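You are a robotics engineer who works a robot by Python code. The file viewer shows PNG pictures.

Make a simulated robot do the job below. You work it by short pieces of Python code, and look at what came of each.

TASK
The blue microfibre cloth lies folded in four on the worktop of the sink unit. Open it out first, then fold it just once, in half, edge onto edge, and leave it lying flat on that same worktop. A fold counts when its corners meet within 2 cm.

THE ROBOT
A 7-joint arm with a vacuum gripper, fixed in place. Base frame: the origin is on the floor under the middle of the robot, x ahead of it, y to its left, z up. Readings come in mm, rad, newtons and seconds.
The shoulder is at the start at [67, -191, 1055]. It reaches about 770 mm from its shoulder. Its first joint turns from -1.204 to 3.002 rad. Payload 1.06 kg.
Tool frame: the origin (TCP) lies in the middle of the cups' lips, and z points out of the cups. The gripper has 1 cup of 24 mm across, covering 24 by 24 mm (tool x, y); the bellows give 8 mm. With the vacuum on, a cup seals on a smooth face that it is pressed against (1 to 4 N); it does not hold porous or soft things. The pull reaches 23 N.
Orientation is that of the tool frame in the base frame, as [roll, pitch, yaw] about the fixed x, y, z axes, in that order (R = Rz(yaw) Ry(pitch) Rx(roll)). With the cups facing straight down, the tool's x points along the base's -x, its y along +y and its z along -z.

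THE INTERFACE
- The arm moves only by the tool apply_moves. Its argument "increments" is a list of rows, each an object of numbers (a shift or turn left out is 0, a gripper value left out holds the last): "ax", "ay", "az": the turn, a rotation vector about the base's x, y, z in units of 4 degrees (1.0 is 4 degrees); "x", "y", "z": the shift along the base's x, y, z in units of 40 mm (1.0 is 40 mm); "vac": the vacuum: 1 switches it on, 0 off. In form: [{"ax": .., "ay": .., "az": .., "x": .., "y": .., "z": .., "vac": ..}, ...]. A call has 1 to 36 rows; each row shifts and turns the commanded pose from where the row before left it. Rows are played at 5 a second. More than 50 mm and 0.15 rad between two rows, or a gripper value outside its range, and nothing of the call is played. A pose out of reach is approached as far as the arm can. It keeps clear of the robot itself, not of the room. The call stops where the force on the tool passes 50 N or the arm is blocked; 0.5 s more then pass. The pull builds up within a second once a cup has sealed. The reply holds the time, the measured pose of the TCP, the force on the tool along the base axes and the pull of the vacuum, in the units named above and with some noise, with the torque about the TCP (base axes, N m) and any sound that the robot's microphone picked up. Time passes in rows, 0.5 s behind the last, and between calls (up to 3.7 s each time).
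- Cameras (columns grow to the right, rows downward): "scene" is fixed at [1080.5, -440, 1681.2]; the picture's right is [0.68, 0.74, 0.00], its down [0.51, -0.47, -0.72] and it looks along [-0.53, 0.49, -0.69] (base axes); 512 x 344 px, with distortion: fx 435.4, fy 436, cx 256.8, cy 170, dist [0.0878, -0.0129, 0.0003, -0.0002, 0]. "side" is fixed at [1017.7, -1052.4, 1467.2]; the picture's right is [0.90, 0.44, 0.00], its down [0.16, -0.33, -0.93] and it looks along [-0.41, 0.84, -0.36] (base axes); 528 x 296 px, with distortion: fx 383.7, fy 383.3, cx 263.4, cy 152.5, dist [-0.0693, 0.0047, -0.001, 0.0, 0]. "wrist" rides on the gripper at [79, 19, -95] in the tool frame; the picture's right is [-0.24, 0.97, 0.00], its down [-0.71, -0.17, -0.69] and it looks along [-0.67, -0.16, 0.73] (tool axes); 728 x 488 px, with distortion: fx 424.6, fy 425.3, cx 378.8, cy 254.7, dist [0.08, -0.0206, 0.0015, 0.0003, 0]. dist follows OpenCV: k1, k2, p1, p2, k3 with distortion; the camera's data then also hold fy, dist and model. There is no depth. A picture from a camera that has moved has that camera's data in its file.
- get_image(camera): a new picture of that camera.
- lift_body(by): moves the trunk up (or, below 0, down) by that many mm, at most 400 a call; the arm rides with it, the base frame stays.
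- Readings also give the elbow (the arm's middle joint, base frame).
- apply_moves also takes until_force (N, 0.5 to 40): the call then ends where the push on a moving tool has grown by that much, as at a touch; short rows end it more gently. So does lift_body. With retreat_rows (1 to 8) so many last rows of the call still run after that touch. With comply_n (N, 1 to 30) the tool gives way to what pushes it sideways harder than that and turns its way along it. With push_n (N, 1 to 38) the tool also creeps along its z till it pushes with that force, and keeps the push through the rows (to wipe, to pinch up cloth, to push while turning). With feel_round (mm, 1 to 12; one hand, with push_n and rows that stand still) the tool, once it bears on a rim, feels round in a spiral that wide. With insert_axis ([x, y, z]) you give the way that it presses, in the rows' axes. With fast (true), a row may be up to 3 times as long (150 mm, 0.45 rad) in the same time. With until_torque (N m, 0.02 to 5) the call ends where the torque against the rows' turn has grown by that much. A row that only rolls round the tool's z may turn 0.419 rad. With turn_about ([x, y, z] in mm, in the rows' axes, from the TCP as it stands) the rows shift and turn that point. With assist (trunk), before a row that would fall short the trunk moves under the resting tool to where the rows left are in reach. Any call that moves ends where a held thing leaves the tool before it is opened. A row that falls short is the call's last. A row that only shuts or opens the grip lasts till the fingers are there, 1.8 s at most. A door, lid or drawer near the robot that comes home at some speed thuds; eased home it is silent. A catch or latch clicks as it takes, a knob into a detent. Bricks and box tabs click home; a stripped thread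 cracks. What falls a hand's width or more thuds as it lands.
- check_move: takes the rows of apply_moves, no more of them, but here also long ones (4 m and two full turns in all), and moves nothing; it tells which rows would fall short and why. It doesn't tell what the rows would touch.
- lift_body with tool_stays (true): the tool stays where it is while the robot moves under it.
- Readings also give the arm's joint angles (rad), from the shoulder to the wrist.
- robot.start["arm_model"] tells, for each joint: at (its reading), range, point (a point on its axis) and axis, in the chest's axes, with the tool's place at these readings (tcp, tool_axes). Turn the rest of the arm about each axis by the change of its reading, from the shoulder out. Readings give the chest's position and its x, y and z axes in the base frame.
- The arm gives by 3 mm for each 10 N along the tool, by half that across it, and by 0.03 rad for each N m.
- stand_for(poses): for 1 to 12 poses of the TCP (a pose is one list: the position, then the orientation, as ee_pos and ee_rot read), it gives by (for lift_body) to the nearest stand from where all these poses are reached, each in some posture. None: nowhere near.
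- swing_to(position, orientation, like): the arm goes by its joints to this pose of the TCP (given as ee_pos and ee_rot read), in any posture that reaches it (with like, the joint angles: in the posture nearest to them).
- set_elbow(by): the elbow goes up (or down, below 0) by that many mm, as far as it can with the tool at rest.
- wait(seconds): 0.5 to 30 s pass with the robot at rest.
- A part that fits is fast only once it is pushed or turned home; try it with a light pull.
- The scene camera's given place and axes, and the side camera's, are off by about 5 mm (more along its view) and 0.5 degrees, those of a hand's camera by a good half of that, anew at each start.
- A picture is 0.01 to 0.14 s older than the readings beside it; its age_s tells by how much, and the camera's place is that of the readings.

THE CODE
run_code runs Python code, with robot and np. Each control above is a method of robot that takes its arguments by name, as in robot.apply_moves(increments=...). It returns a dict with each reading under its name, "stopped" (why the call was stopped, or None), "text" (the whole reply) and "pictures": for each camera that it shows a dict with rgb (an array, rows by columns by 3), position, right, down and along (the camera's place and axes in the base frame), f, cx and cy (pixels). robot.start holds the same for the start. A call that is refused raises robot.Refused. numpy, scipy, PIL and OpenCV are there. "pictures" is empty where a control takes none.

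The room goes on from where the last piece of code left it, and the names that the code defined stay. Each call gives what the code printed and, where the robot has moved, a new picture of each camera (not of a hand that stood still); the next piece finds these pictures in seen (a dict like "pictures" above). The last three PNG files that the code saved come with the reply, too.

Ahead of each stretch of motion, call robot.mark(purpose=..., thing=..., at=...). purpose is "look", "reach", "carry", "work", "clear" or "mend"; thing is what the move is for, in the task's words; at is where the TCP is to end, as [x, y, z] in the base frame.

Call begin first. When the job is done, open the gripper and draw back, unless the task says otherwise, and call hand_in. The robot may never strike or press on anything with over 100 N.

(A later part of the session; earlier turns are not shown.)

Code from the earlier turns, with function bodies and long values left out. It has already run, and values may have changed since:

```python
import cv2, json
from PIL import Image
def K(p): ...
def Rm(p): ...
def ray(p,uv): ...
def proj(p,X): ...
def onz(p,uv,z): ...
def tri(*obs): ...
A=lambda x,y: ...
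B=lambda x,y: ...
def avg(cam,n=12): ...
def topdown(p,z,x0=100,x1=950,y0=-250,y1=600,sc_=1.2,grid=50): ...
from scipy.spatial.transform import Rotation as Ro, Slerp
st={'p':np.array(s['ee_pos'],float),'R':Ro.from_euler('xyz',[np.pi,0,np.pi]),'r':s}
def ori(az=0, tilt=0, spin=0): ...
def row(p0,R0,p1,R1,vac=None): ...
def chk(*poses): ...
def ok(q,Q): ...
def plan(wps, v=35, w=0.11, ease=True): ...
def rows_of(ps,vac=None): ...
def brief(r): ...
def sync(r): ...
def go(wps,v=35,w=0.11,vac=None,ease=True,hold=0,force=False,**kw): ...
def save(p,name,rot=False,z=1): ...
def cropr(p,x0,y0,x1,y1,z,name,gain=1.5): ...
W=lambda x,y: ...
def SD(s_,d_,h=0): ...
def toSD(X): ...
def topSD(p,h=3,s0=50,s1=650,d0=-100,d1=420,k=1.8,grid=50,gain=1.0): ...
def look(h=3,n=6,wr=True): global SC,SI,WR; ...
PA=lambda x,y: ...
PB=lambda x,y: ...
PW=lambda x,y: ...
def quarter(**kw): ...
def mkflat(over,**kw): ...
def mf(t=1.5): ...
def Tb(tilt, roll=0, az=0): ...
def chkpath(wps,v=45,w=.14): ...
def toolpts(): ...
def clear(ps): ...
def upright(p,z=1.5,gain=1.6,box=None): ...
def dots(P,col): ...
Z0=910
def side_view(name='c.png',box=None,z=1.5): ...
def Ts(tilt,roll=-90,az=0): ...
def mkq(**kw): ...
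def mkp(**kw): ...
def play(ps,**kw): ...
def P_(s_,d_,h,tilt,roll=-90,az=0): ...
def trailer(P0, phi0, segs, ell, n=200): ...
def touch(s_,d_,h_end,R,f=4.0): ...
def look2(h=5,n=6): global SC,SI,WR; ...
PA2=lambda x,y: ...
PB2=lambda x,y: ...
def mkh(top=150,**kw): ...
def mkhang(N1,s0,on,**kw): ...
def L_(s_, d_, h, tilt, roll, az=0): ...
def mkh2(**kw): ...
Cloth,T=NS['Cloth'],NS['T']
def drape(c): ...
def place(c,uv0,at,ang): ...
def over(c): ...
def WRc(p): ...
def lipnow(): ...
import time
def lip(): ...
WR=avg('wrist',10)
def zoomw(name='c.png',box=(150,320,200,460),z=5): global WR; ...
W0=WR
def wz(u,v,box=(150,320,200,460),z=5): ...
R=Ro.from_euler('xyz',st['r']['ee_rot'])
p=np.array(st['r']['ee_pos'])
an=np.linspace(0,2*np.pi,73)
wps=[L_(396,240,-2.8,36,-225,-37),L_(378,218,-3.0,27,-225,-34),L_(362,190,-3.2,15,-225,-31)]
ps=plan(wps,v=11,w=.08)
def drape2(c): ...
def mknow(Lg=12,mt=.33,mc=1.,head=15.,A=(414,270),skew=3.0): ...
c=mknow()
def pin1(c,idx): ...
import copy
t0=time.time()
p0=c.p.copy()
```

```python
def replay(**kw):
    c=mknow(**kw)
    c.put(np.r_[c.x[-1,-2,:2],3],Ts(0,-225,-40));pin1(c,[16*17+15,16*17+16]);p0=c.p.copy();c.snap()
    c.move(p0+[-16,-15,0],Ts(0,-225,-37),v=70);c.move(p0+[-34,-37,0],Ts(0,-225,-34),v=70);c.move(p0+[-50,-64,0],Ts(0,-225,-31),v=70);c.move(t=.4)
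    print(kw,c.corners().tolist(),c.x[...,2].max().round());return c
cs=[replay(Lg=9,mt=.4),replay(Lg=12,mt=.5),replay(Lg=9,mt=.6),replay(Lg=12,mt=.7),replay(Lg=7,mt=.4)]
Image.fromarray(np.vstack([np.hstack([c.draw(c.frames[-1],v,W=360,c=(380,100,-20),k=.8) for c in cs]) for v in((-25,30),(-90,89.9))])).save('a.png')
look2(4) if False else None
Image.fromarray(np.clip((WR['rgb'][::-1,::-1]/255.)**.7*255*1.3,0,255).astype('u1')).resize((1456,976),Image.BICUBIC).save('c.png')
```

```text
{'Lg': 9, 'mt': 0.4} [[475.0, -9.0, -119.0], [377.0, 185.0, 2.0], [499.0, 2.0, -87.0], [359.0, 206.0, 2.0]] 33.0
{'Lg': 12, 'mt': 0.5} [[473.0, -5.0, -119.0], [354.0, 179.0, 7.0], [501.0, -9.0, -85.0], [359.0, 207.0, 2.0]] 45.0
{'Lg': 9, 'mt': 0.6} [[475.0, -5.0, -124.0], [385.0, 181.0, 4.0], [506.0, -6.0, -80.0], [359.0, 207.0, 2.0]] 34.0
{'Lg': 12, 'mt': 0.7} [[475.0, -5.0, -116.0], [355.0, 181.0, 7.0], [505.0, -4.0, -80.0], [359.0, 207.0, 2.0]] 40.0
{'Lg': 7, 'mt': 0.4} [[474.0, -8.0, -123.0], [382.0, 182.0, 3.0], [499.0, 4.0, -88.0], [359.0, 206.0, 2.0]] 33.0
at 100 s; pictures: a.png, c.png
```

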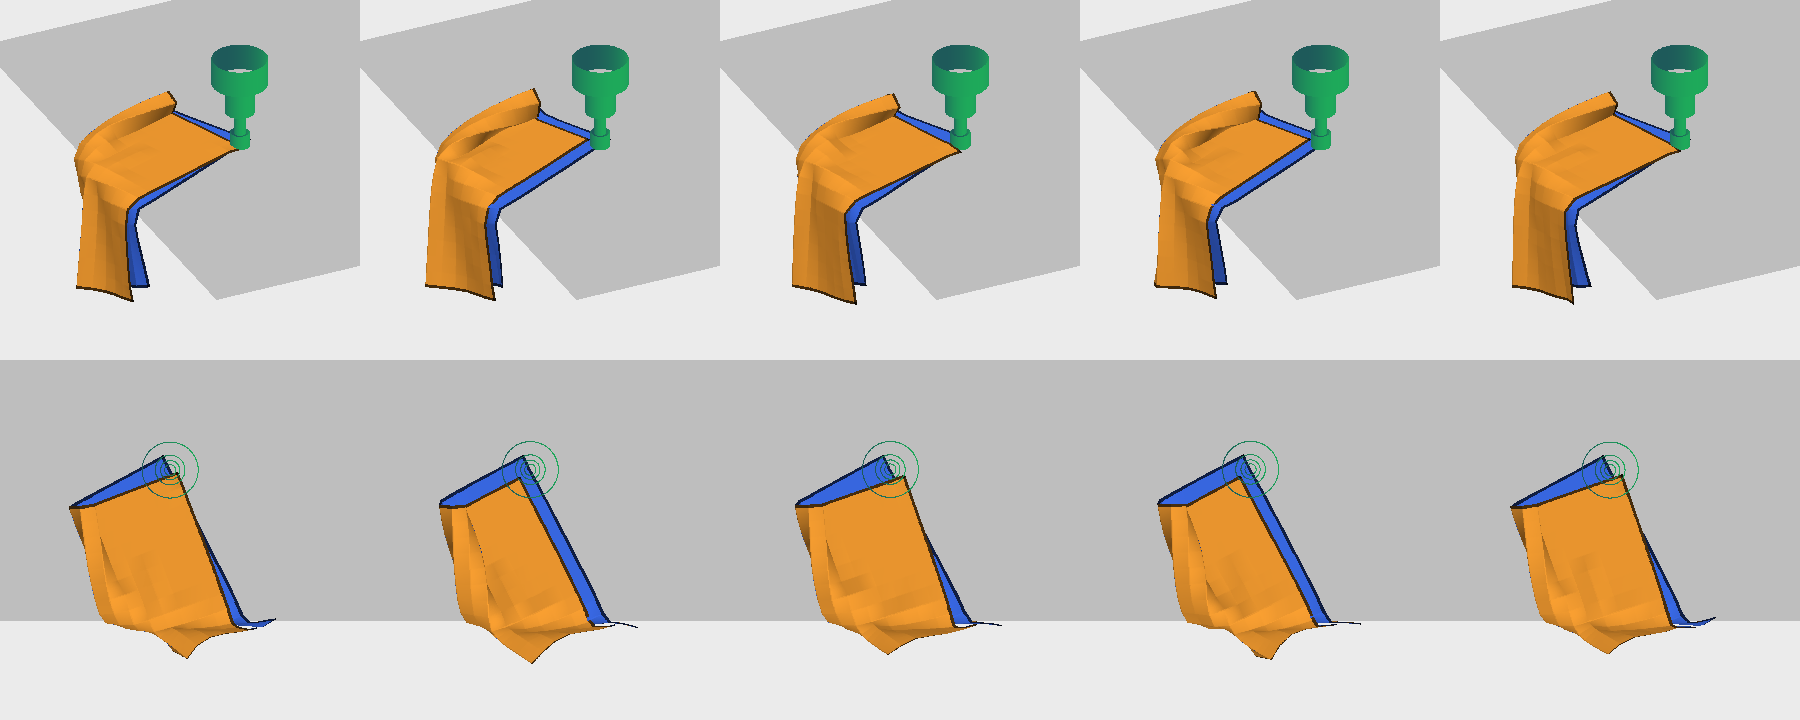

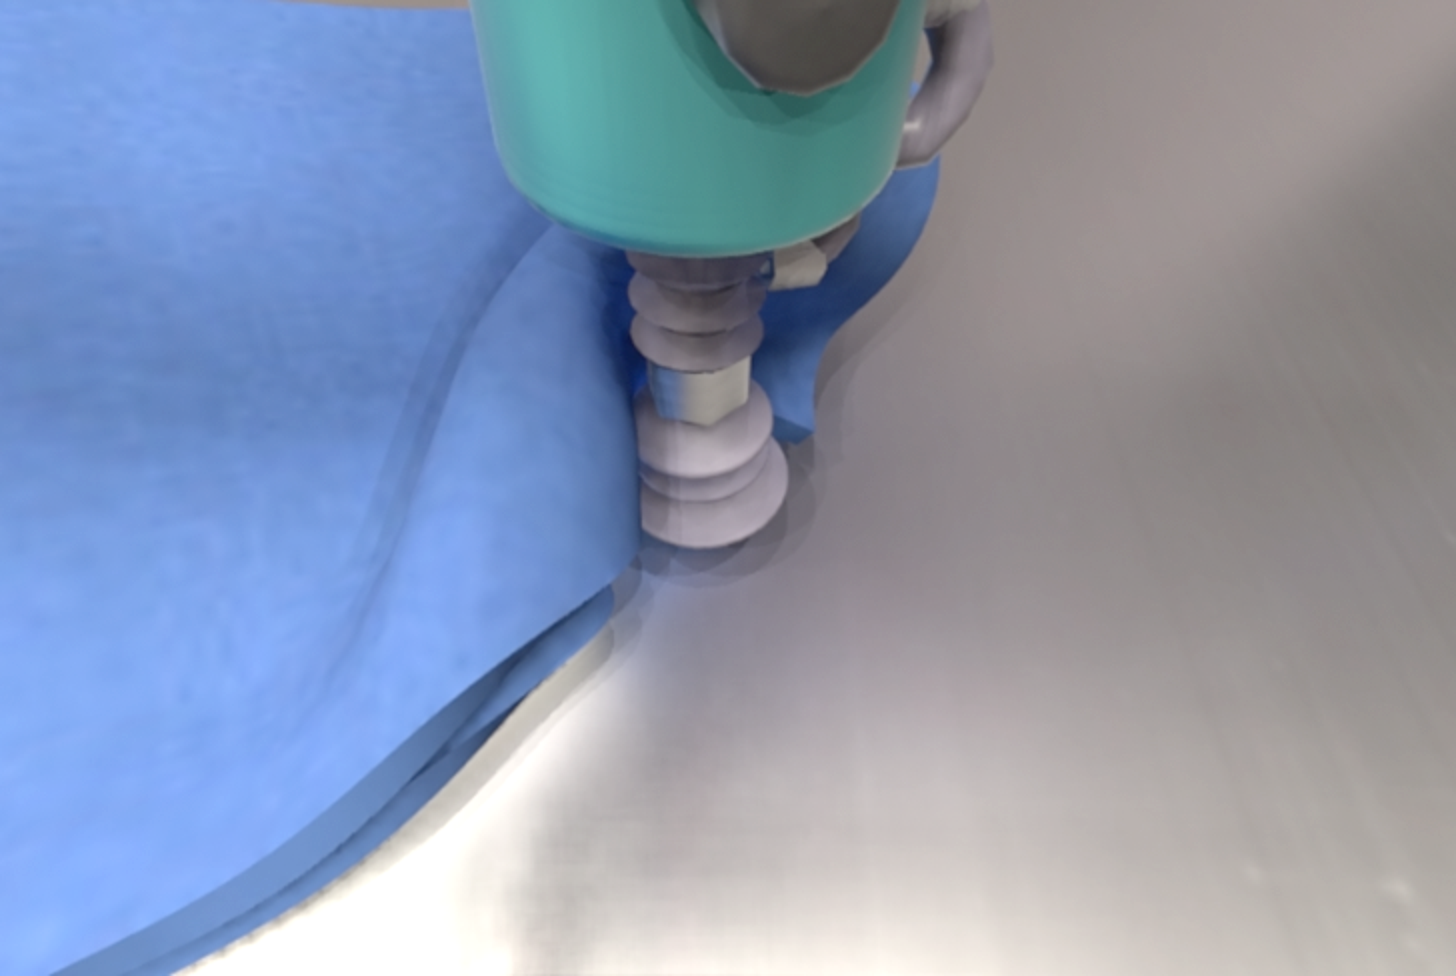

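```python
wps=[L_(385,203,-4,22,-225,-36),L_(415,216,-4,29,-225,-43),L_(450,213,-4,30,-225,-51),L_(478,198,-4,28,-225,-57)]
print(chkpath(wps))
ps=plan(wps,v=12,w=.08)
robot.mark(purpose='work',thing='open out the cloth',at=list(map(float,wps[-1][0])))
r=play(ps+[ps[-1]]*2)
if r:
    print(lip());look2(4);zoomw()
```

```text
every row is in reach
{'stopped': None, 'time_s': 102.7, 'ee_pos': [640.9, 67.3, 914.2], 'ee_rot': [-2.782, -0.333, -1.058], 'contact_force': [0.1, 1.6, 2.0], 'pull': 0.1, 'joint angles': [2.149, -0.166, -1.517, 0.525, -1.96, 1.346, 1.717], 'elbow': [358.3, -111.4, 1077.1]}
  > mean force: [-0.02, 0.66, 2.64]
  > joints allow a turn about the tool's z of: [1.222, -4.712]
at [486.9 201.7   4.2]
[477.8 196.3  -1.4]
at 103 s; pictures: scene, wrist, side, a.png, b.png, c.png
```

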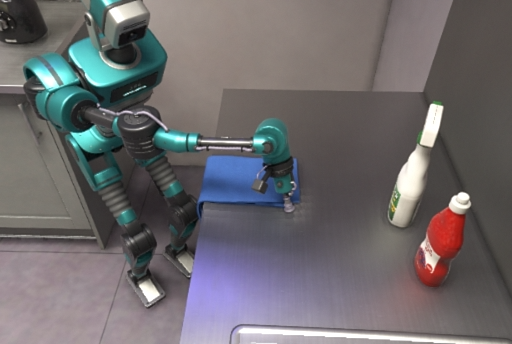

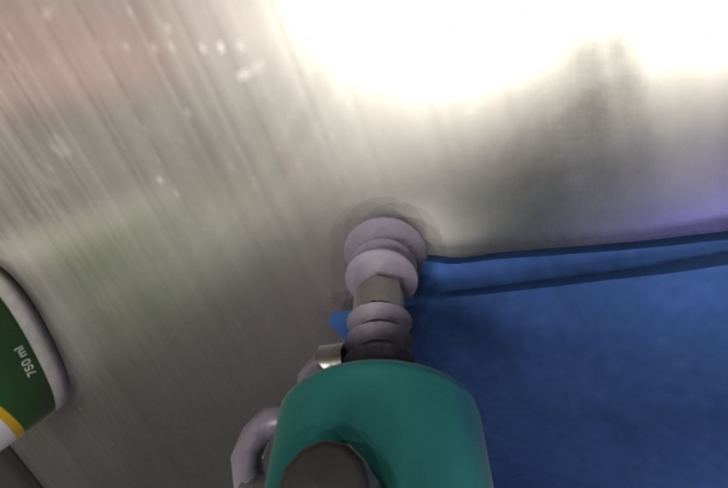

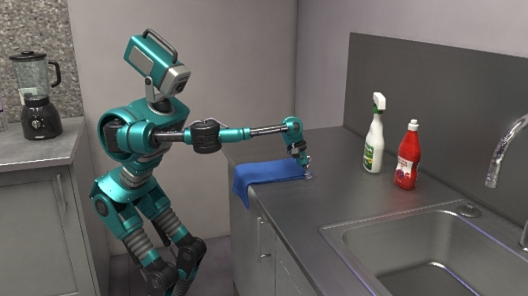

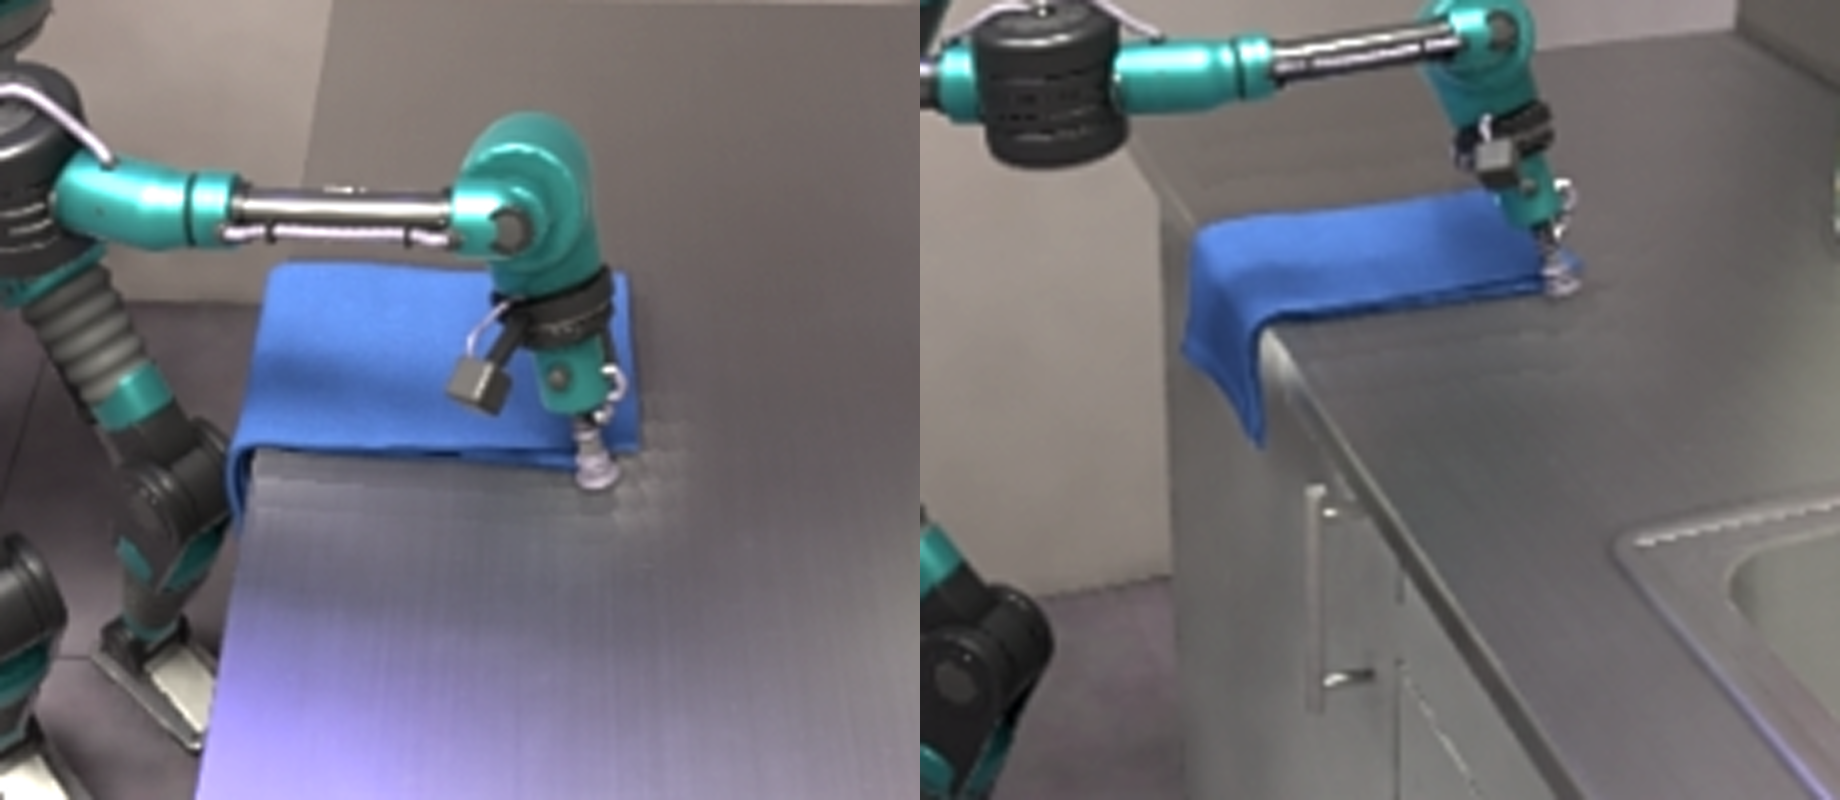

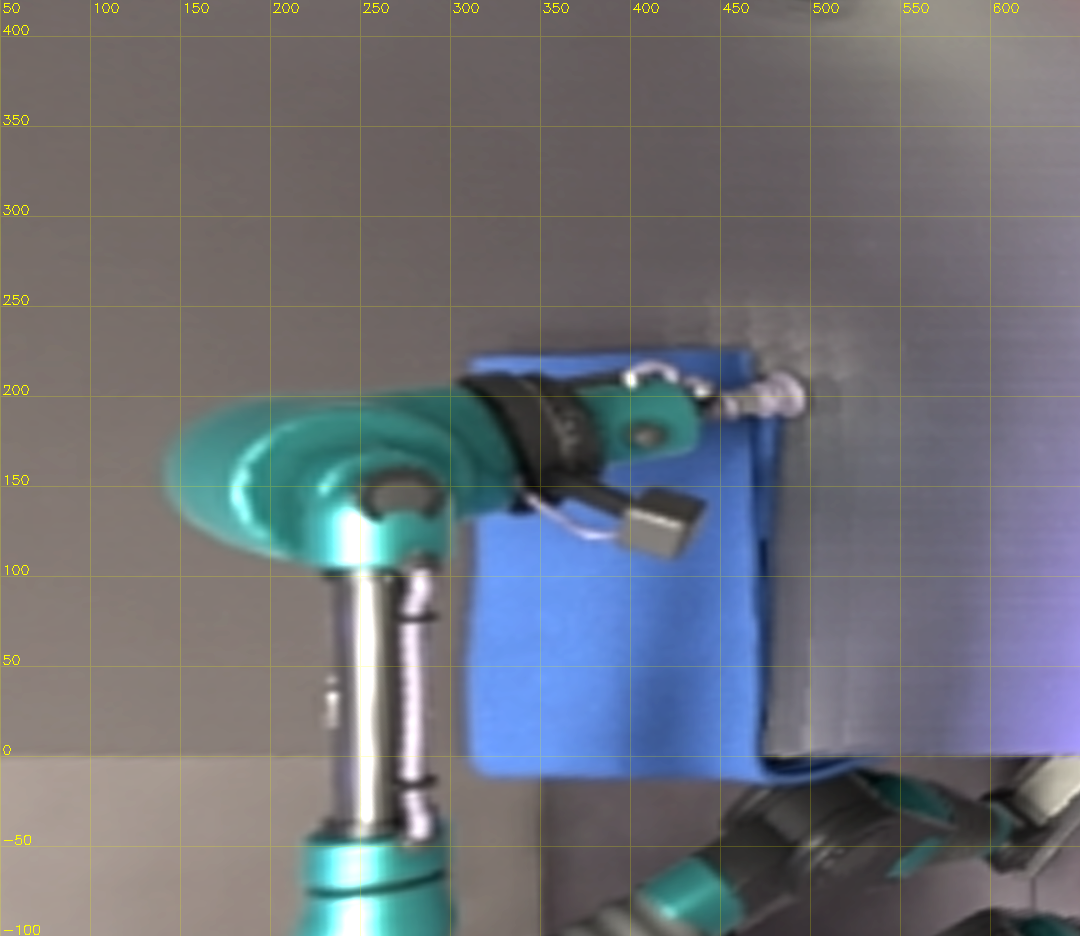

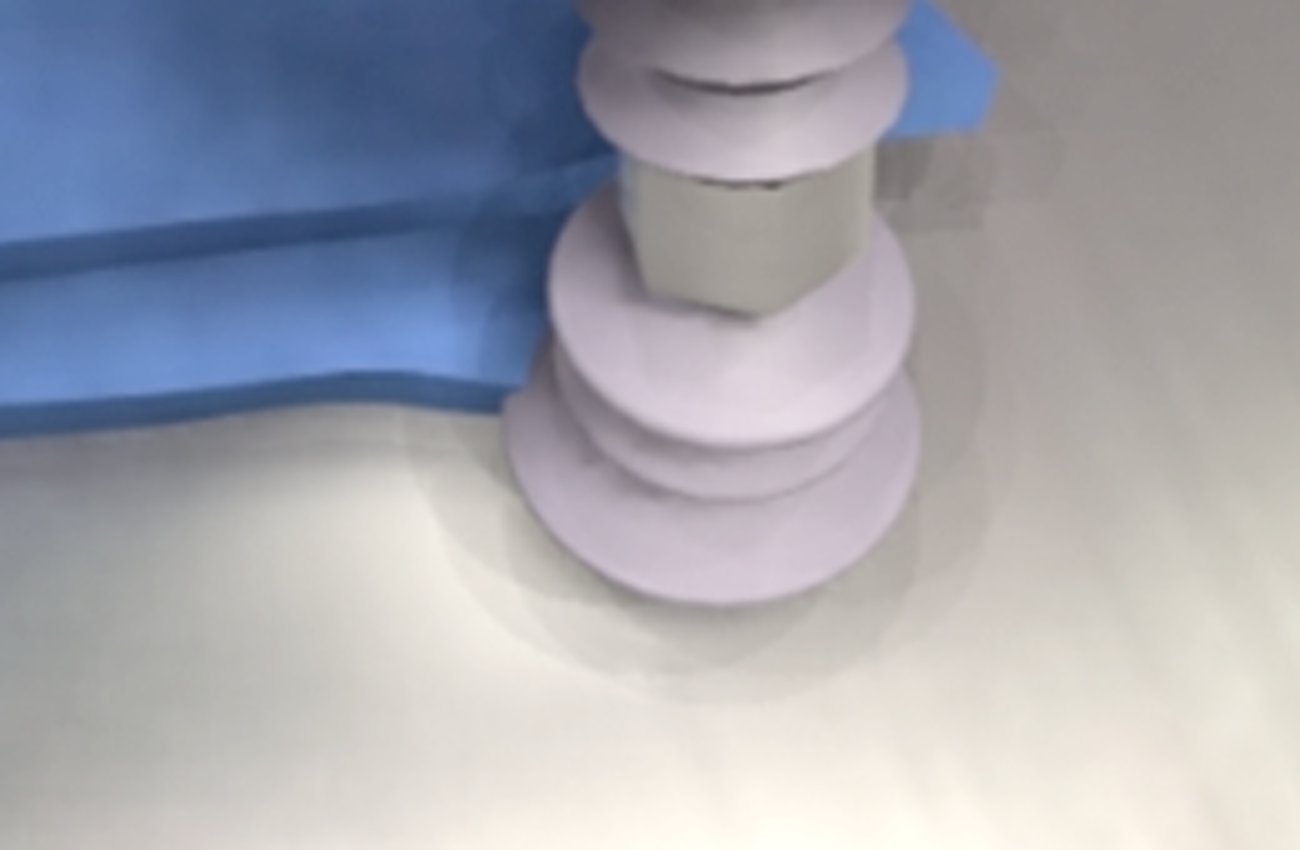

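```python
def wz(u,v,box=(150,320,200,460),z=5):
    x=box[2]+(u+.5)/z-.5-6;y=box[0]+(v+.5)/z-.5-2.7
    return np.array([727-x,487-y])
def zuv(X,box=(150,320,200,460),z=5):
    u=proj(WR,X);return np.stack([((727-u[:,0])+6-box[2]+.5)*z-.5,((487-u[:,1])+2.7-box[0]+.5)*z-.5],1)
print('cam',toSD(WR['position']))
for nm,pts,h in [('top edge',[(0,245),(400,203),(600,155)],8),('top edge bottom',[(0,280),(400,230),(900,138),(980,130)],4),('top corner',[(1000,72)],8),('low edge top',[(0,405),(200,390),(370,372),(515,388)],4),('low edge bot',[(0,437),(200,420),(370,402),(500,413)],0)]:
    print(nm,[toSD(onz(WR,wz(*q),Z0+h))[:2].tolist() for q in pts])
R=Ro.from_euler('xyz',st['r']['ee_rot']);p=np.array(st['r']['ee_pos'])
an=np.linspace(0,2*np.pi,73)
im=np.array(Image.open('c.png'))
for c_ in (0,3,5):
    X=R.apply(np.stack([12*np.cos(an),12*np.sin(an),0*an-c_],1))+p;U=zuv(X)
    cv2.polylines(im,[U.round().astype('i4')],True,(255,60*c_,0),1)
    k=X[:,2].argmin();cv2.circle(im,tuple(map(int,U[k])),5,(255,60*c_,0),-1);print(c_,toSD(X[k]))
Image.fromarray(im).save('c.png')
SI=avg('side',16);SC=avg('scene',16)
a=cv2.resize(np.clip(SC['rgb'][180:225,260:315]*1.4,0,255).astype('u1'),(880,720),interpolation=cv2.INTER_CUBIC)
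b=cv2.resize(np.clip(SI['rgb'][155:191,280:324]*1.4,0,255).astype('u1'),(880,720),interpolation=cv2.INTER_CUBIC)
Image.fromarray(np.hstack([a,b])).save('a.png')
```

```text
cam [519.2 140.  106.7]
top edge [[465.1, 163.0], [465.3, 184.3], [463.7, 197.4]]
top edge bottom [[465.0, 163.5], [464.9, 185.5], [462.7, 221.7], [462.8, 228.3]]
top corner [[460.8, 228.4]]
low edge top [[472.0, 161.8], [472.9, 171.7], [473.4, 181.0], [475.7, 189.0]]
low edge bot [[472.0, 162.2], [472.8, 172.5], [473.4, 182.1], [475.5, 189.5]]
0 [478.  195.9  -1.4]
3 [476.8 195.1   1.3]
5 [476.  194.6   3. ]
at 103 s; pictures: c.png, a.png
```

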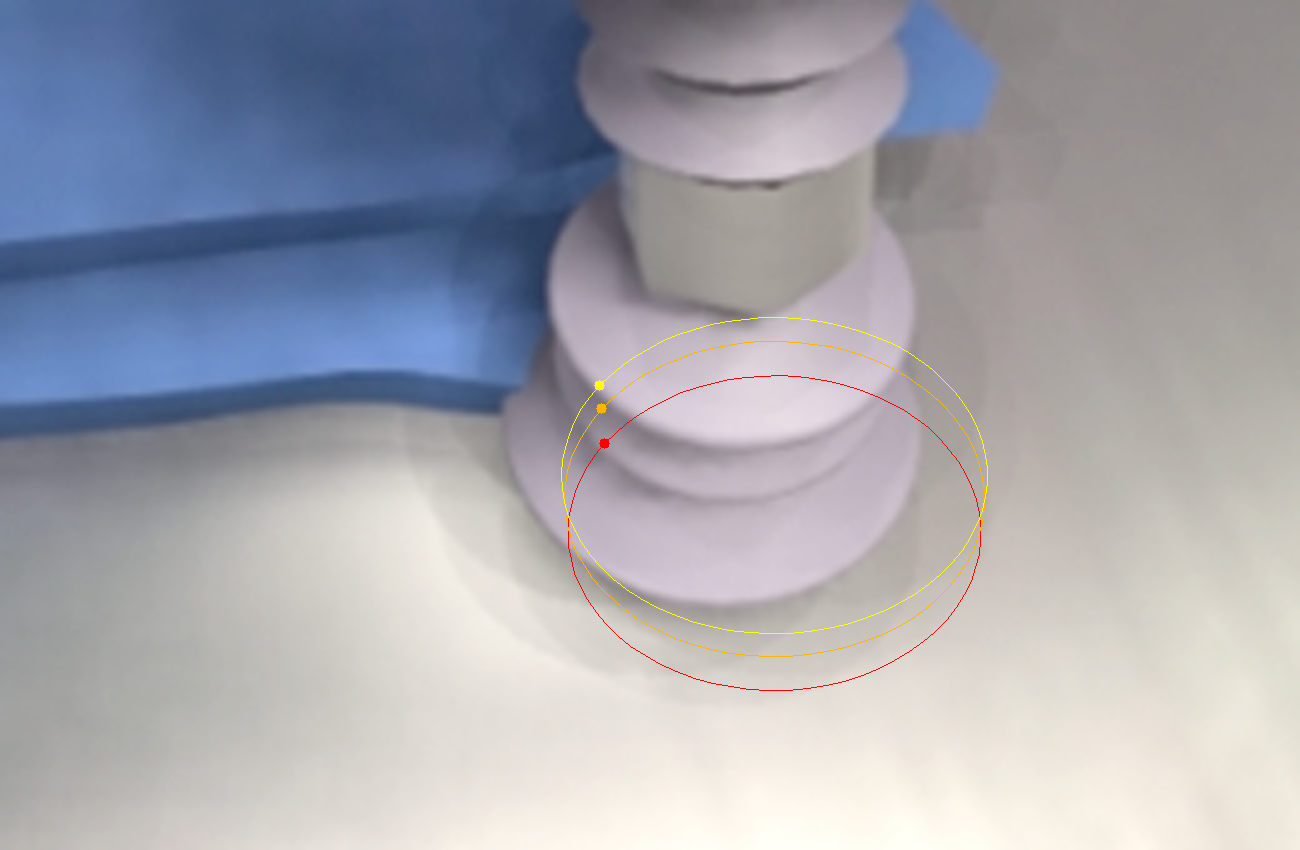

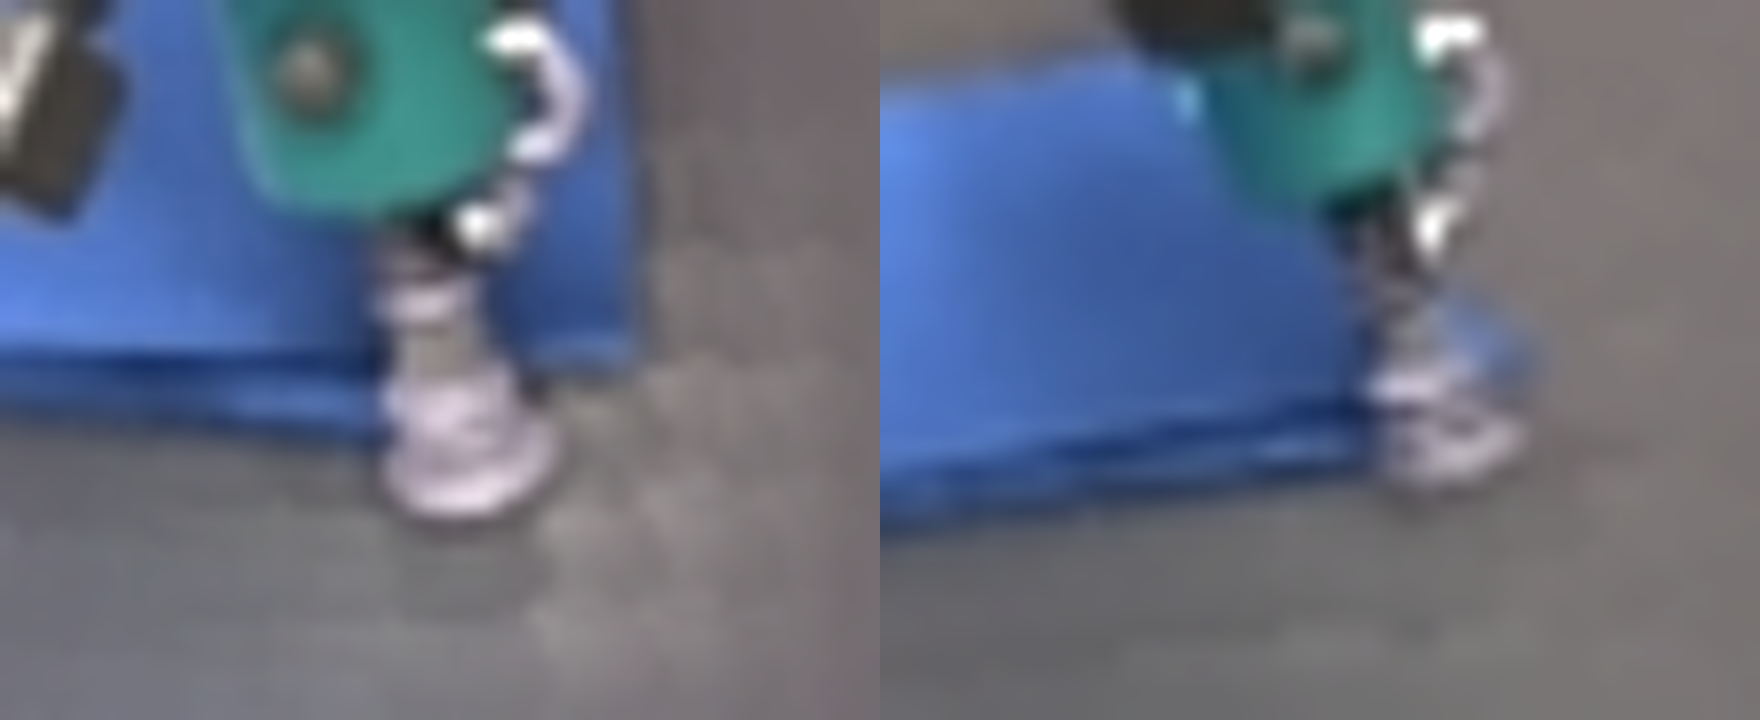

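```python
from scipy.optimize import least_squares
cpos=np.array([79,19,-95.]);cR=np.array([[-0.24,0.97,0],[-0.71,-0.17,-0.69],[-0.67,-0.16,0.73]])
def toolpose(W):
    # tool pose that goes with a wrist picture
    Rc=Rm(W);return Rc,np.array(W['position'])
r=robot.get_image(camera='wrist');W1=r['pictures']['wrist'];print(r['text'][:400])
Rt=Ro.from_euler('xyz',r['ee_rot']).as_matrix() if 'ee_rot' in r else None
print(r.keys())
if Rt is not None:
    print('cam in tool',(np.array(W1['position'])-r['ee_pos'])@Rt,(Rm(W1)@Rt).round(4))
print(toSD(W0['position']),toSD(WR['position']),toSD(W1['position']))
```

```text
taken
dict_keys(['stopped', 'text', 'taken', 'pictures'])
[451.8 192.9 105. ] [519.2 140.  106.7] [519.2 140.  106.7]
at 103 s; pictures: none, as the robot has not moved
```

```python
s0=robot.start;Ws=s0['pictures']['wrist'];Rt=Ro.from_euler('xyz',s0['ee_rot']).as_matrix()
cpos=(np.array(Ws['position'])-s0['ee_pos'])@Rt;cR=Rm(Ws)@Rt;print(cpos,cR.round(4))
def toolpose(W):
    R=Rm(W).T@cR;u,_,vt=np.linalg.svd(R);R=u@vt
    return np.array(W['position'])-R@cpos,R
for W in (W0,WR):
    p,R=toolpose(W);print(toSD(p),Ro.from_matrix(R).as_euler('xyz').round(3))
def up(W,box=(200,300,290,410),z=7):
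    im=W['rgb'][::-1,::-1].astype(float);crop=np.clip((im[box[0]:box[1],box[2]:box[3]]/255)**0.7*255*1.3,0,255).astype('u1')
    return cv2.resize(crop,None,fx=z,fy=z,interpolation=cv2.INTER_CUBIC)
def ringuv(W,c,rx,ry,r=12,z0=0,piv=18,box=(200,300,290,410),z=7,off=(0,0)):
    p,R=toolpose(W);an=np.linspace(0,2*np.pi,145)
    q=np.stack([r*np.cos(an),r*np.sin(an),0*an-z0+piv],1);q=Ro.from_rotvec([rx,ry,0]).apply(q)-[0,0,piv+c]
    X=q@R.T+p;u=proj(W,X);return np.stack([((727-u[:,0])+off[0]-box[2]+.5)*z-.5,((487-u[:,1])+off[1]-box[0]+.5)*z-.5],1),X
ims=[]
for W in (Ws,W0,WR):
    im=up(W,z=5);U,_=ringuv(W,0,0,0,z=5);cv2.polylines(im,[U.round().astype('i4')],True,(255,0,0),1);ims.append(im)
Image.fromarray(np.hstack(ims)).save('c.png')
```

```text
[ 81.23270567  20.61969681 -93.56727865] [[-0.2376  0.9714  0.002 ]
 [-0.7076 -0.1717 -0.6854]
 [-0.6654 -0.1643  0.7281]]
[415.6 262.8   7.1] [-2.574 -0.485 -0.844]
[484.4 203.4   4. ] [-2.786 -0.334 -1.054]
at 103 s; pictures: c.png
```

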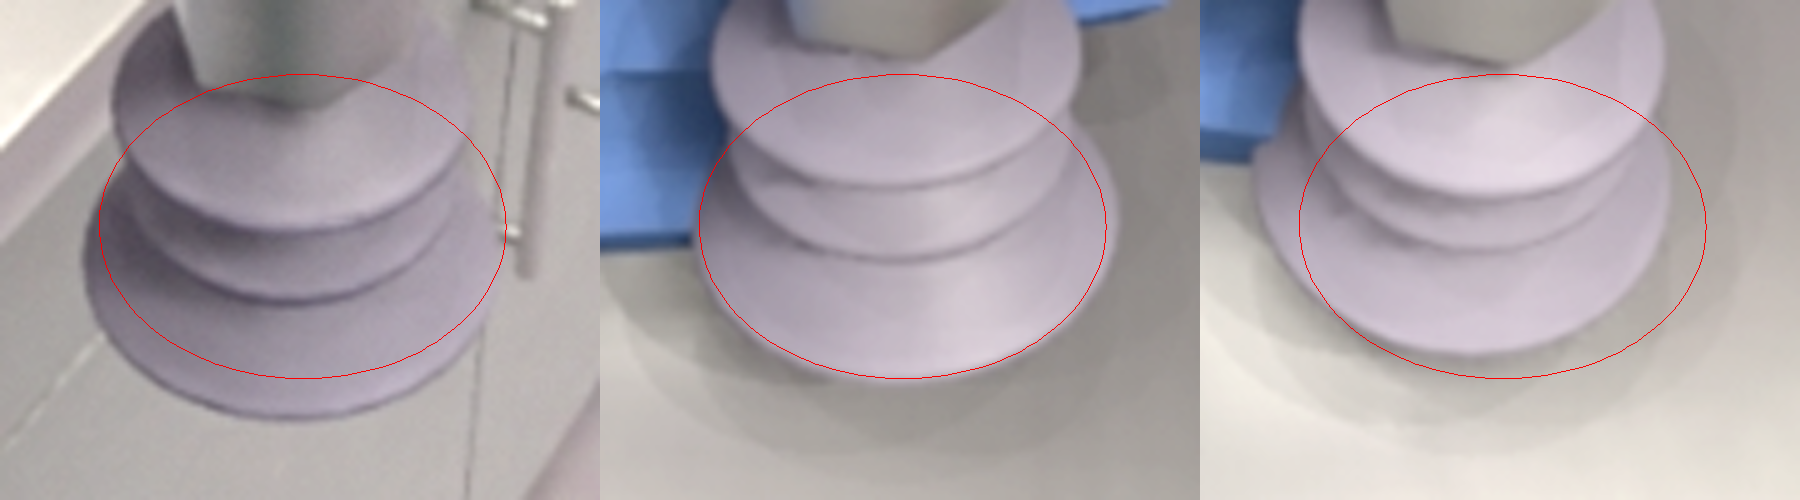

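```python
cpos=np.array([79,19,-95.])
from scipy.spatial import cKDTree
def ring3(c,rx,ry,r=12,z0=0,piv=18):
    an=np.linspace(0,2*np.pi,721)
    q=np.stack([r*np.cos(an),r*np.sin(an),0*an-z0+piv],1);return Ro.from_rotvec([rx,ry,0]).apply(q)-[0,0,piv+c]
def tproj(q,cp):
    c=(q-cp)@cR.T;u=cv2.projectPoints(c,np.zeros(3),np.zeros(3),K(WR),np.array(WR['dist'],float))[0][:,0];return np.stack([727-u[:,0],487-u[:,1]],1)
def pts5(P,x0=0): return np.array([[290+(u-x0+.5)/5-.5,200+(v+.5)/5-.5] for u,v in P])
o1=pts5([(84,260),(100,322),(140,372),(210,409),(293,421),(380,406),(450,365),(490,310),(502,255)])
o2=pts5([(692,232),(710,292),(755,342),(825,378),(905,388),(990,374),(1060,335),(1105,280),(1120,215)],600)
o3=pts5([(1253,175),(1268,240),(1315,298),(1385,340),(1470,354),(1555,339),(1620,298),(1660,242),(1672,185)],1200)
res=lambda U,o:cKDTree(U).query(o)[0]
f=least_squares(lambda x:np.r_[res(tproj(ring3(0,0,0),cpos+x),o1),x*.05],[.1,.1,.1]);cp=cpos+f.x;print('cam',cp,f.fun.round(1))
def Wc(W):
    p,R=toolpose(W);V=dict(W);V['position']=p+R@cp;return V
def fitcup(W,o,c):
    f=least_squares(lambda x:np.r_[res(tproj(ring3(*x),cp),o),(x[0]-c)*2],[c,.01,.01]);p,R=toolpose(W);X=ring3(*f.x)@R.T+p
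    n=np.cross(X[0]-X[:-1].mean(0),X[180]-X[:-1].mean(0));n/=np.linalg.norm(n)
    print('tcp',toSD(p),'c',f.x[0].round(1),'swivel',np.degrees(f.x[1:]).round(1),'tilt',np.degrees(np.arccos(abs(n[2]))).round(1),'low',toSD(X[X[:,2].argmin()]),'ctr',toSD(X[:-1].mean(0)),f.fun.round(1));return X
def wz(u,v,box=(150,320,200,460),z=5): return np.array([727-(box[2]+(u+.5)/z-.5),487-(box[0]+(v+.5)/z-.5)])
X2=fitcup(W0,o2,4.4)
for nm,pts,h in [('top edge',[(0,388),(200,358),(440,325),(560,320),(930,265),(1018,252)],7),('low edge top',[(0,530),(200,510),(420,485),(540,482)],4),('low edge bot',[(0,545),(200,525),(420,500),(540,495)],0)]:
    print(nm,[toSD(onz(Wc(W0),wz(*q),Z0+h))[:2].tolist() for q in pts])
X3=fitcup(WR,o3,4.0)
for nm,pts,h in [('top edge',[(0,245),(400,203),(600,155),(1000,72)],8),('top edge bottom',[(0,280),(400,230),(900,138),(980,130)],4),('low edge top',[(0,405),(200,390),(370,372),(515,388)],4),('low edge bot',[(0,437),(200,420),(370,402),(500,413)],0)]:
    print(nm,[toSD(onz(Wc(WR),wz(*q),Z0+h))[:2].tolist() for q in pts])
```

```text
cam [ 77.94203257  19.21145763 -92.692396  ] [ 0.1  0.2  0.2  0.2  0.   0.1  0.2  0.2  0.3 -0.1  0.   0.1]
tcp [418.5 262.1   6.3] c 3.8 swivel [1.6 4.2] tilt 45.8 low [412.3 254.2   1.5] ctr [417.9 260.4  10.1] [ 0.1  0.7  0.4  0.5  0.7  0.6  0.1  0.7  0.3 -1.1]
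top edge [[419.6, 219.9], [416.3, 229.2], [412.0, 242.1], [410.2, 249.4], [400.9, 276.5], [398.3, 284.2]]
low edge top [[425.5, 221.4], [423.1, 230.8], [420.0, 242.7], [418.7, 250.0]]
low edge bot [[425.1, 222.5], [422.7, 232.3], [419.5, 244.7], [418.1, 252.3]]
tcp [486.8 201.7   2.9] c 3.9 swivel [-3.3 -9.2] tilt 19.3 low [474.5 192.3   1.4] ctr [482.4 200.4   5.3] [ 0.4  0.1  0.1  0.5  0.1  0.1  0.4  0.2  0.2 -0.2]
top edge [[467.3, 164.3], [467.6, 185.2], [466.1, 198.1], [463.4, 228.8]]
top edge bottom [[467.2, 164.8], [467.1, 186.5], [465.2, 222.2], [465.3, 228.7]]
low edge top [[474.0, 163.1], [474.9, 172.9], [475.4, 182.1], [477.8, 189.9]]
low edge bot [[474.0, 163.6], [474.9, 173.7], [475.5, 183.2], [477.5, 190.5]]
at 103 s; pictures: none, as the robot has not moved
```

```python
wps=[L_(486,180,-4.3,23,-225,-58),L_(484,158,-4.6,15,-225,-58),L_(470,135,-4.8,9,-225,-55)]
print(chkpath(wps))
ps=plan(wps,v=11,w=.08)
robot.mark(purpose='work',thing='open out the cloth',at=list(map(float,wps[-1][0])))
r=play(ps+[ps[-1]]*2)
if r:
    print(lip());look2(4);zoomw();W4=WR
```

```text
every row is in reach
{'stopped': None, 'time_s': 105.4, 'ee_pos': [592.8, 29.3, 909.4], 'ee_rot': [-3.033, -0.104, -0.967], 'contact_force': [-0.1, 0.7, 1.6], 'pull': 0.0, 'joint angles': [2.114, 0.007, -1.431, 0.691, -1.773, 1.578, 1.635], 'elbow': [369.7, -165.7, 1069.0]}
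  > mean force: [0.52, -0.25, 2.4]
  > joints allow a turn about the tool's z of: [1.396, -4.538]
at [479.8 140.8  -0.6]
[470.4 133.5  -2.4]
at 106 s; pictures: scene, wrist, side, a.png, b.png, c.png
```

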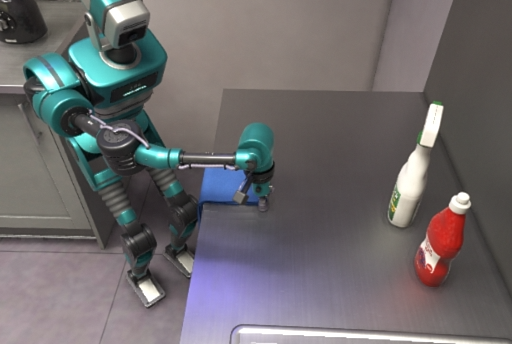

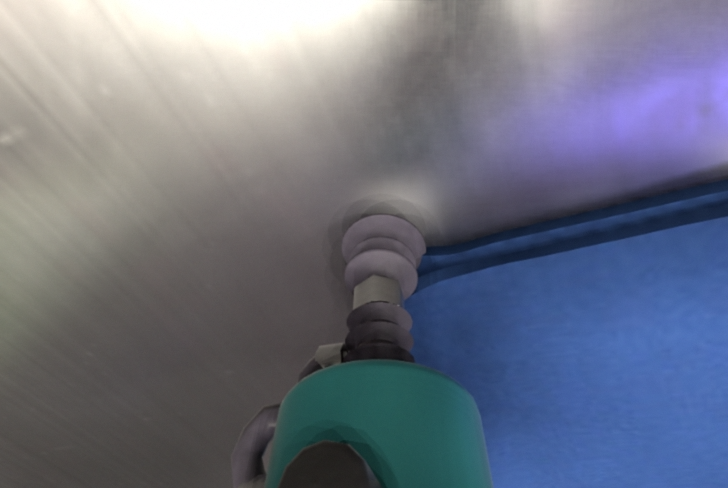

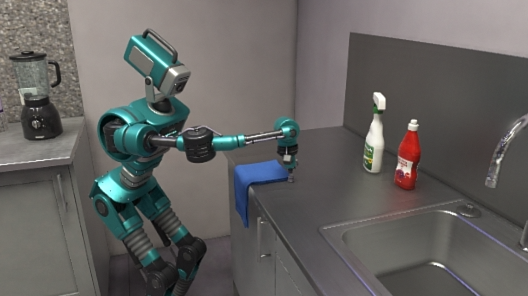

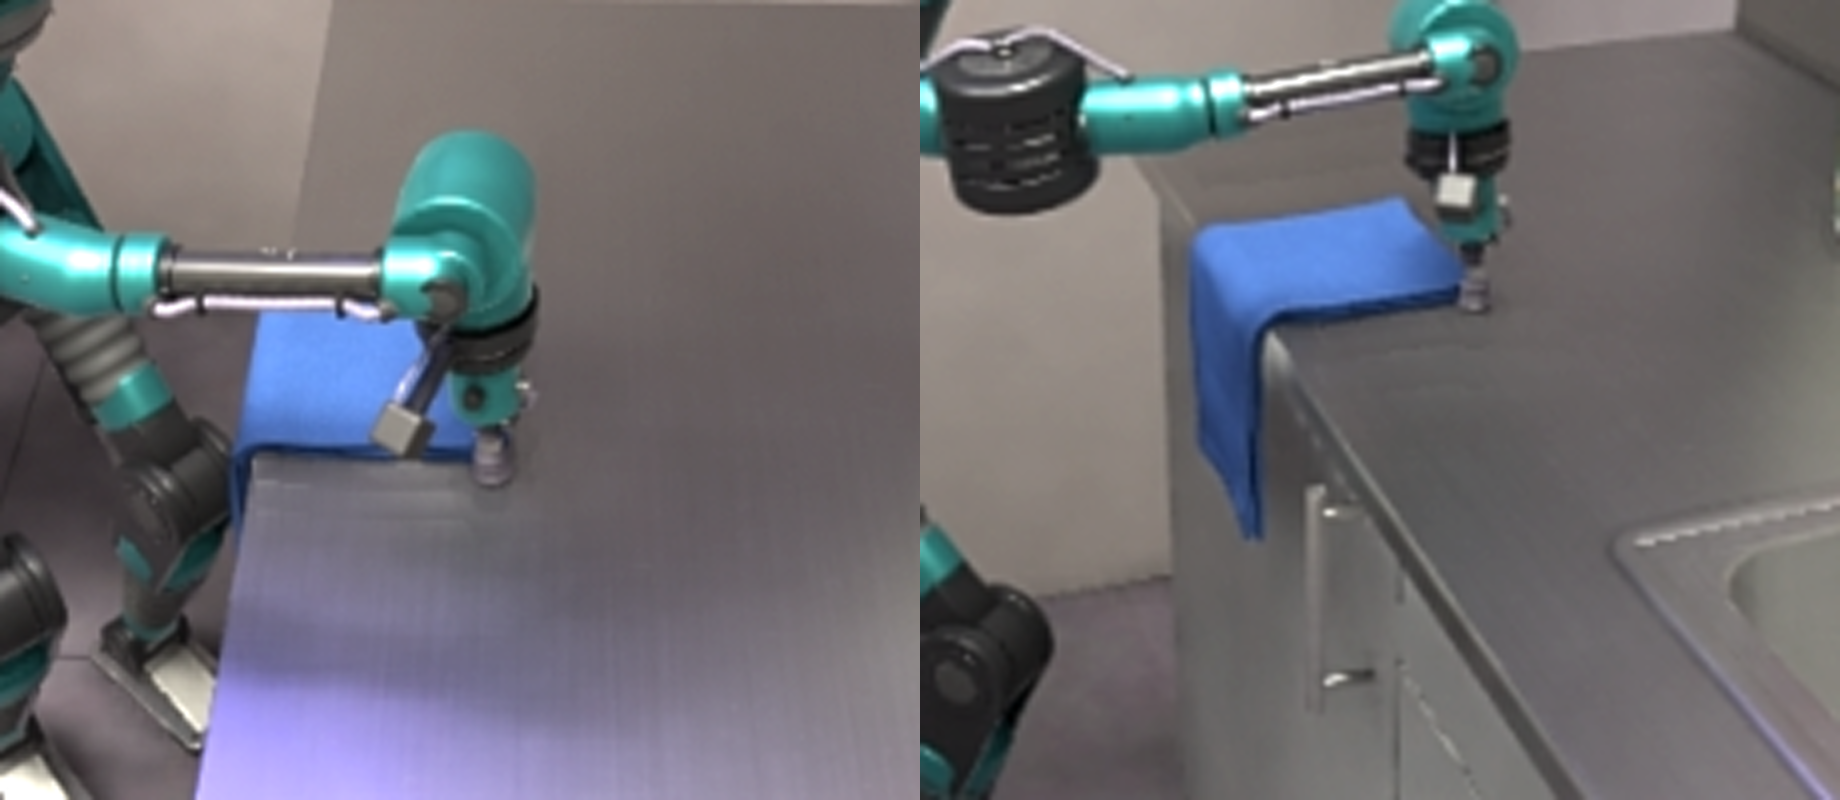

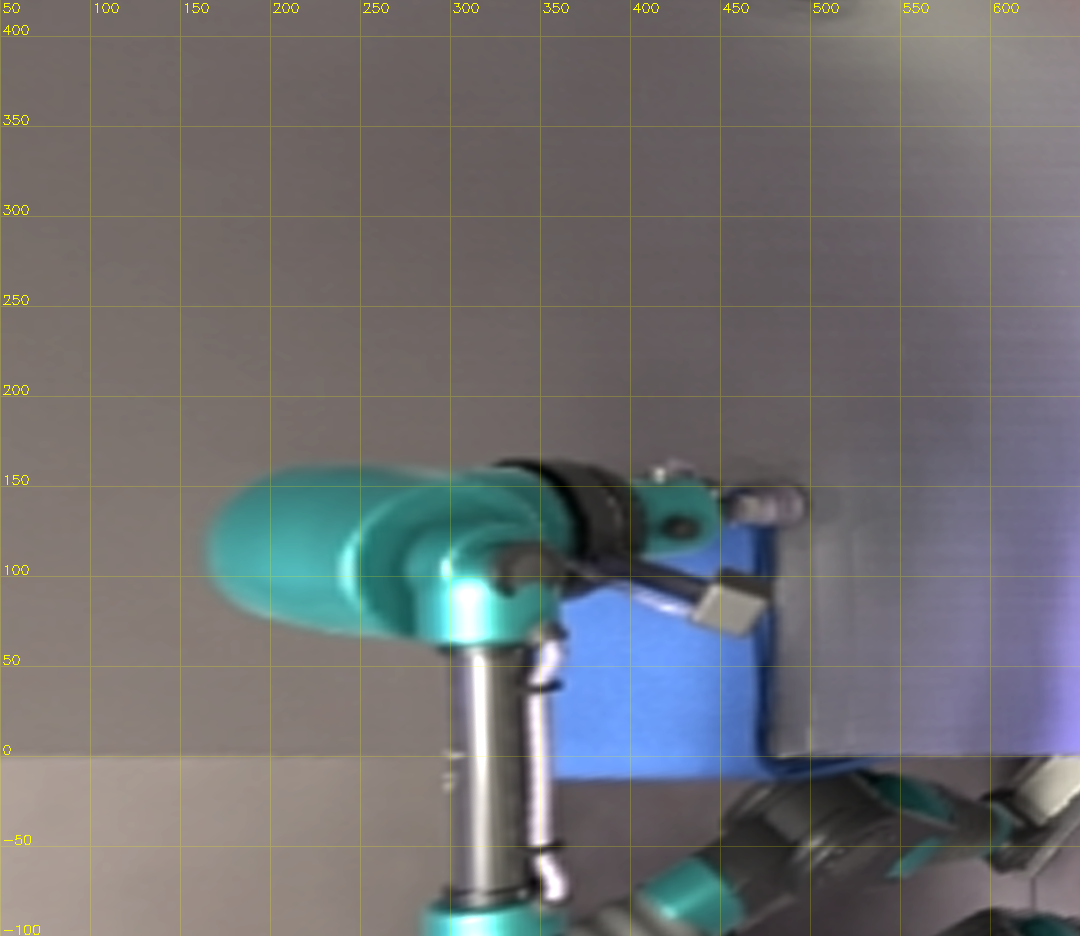

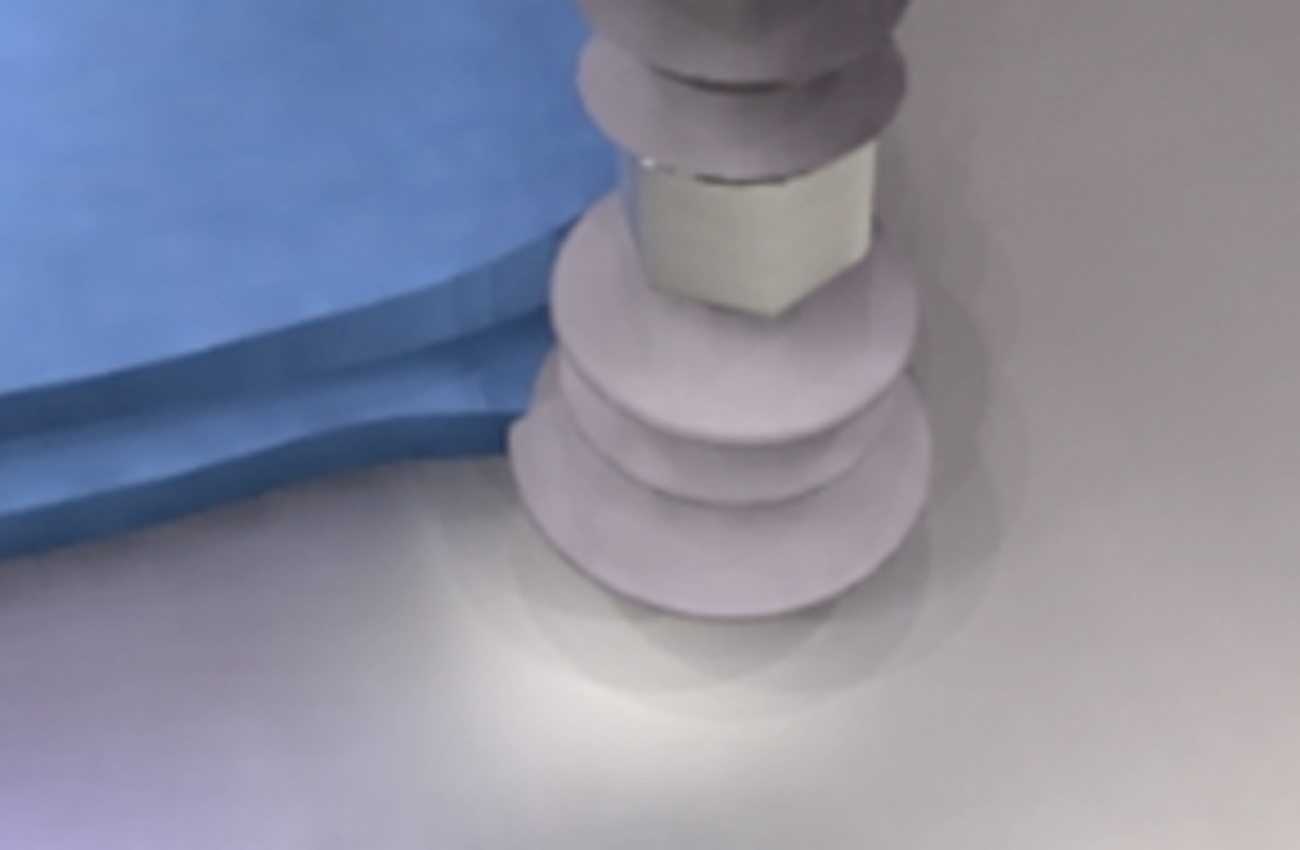

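```python
def ptsz(P,box=(150,320,200,460),z=5): return np.array([[box[2]+(u+.5)/z-.5,box[0]+(v+.5)/z-.5] for u,v in P])
o4=ptsz([(509,445),(525,507),(572,563),(645,603),(730,617),(815,602),(880,560),(920,505),(931,445)])
X4=fitcup(WR,o4,4.0)
for nm,pts,h in [('top edge',[(0,395),(200,352),(420,287),(575,217)],8),('top edge bottom',[(0,440),(200,398),(420,345),(545,305)],4),('low edge top',[(0,513),(200,468),(370,420),(430,413),(525,414)],4),('low edge bot',[(0,560),(200,515),(370,465),(430,458),(508,455)],0)]:
    print(nm,[toSD(onz(Wc(WR),wz(*q),Z0+h))[:2].tolist() for q in pts])
Image.fromarray(np.hstack([up(W0,(170,300,230,410),3.4),up(W1,(170,300,230,410),3.4),up(WR,(170,300,230,410),3.4)])).save('a.png')
```

```text
tcp [480.8 140.2  -1.7] c 3.9 swivel [-2.9 -5. ] tilt 3.4 low [472.7 128.8   1.3] ctr [478.6 139.3   2. ] [ 0.4  0.1  0.1  0.2  0.3  0.3  0.4  0.3  0.3 -0.2]
top edge [[469.0, 102.7], [469.1, 112.7], [468.0, 125.0], [465.4, 135.0]]
top edge bottom [[468.6, 102.2], [468.9, 112.5], [468.7, 124.8], [467.9, 132.5]]
low edge top [[473.3, 101.3], [473.5, 111.3], [473.0, 120.6], [473.5, 123.8], [475.1, 128.7]]
low edge bot [[473.2, 100.7], [473.5, 111.0], [473.0, 120.5], [473.6, 123.8], [474.7, 128.1]]
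at 106 s; pictures: a.png
```

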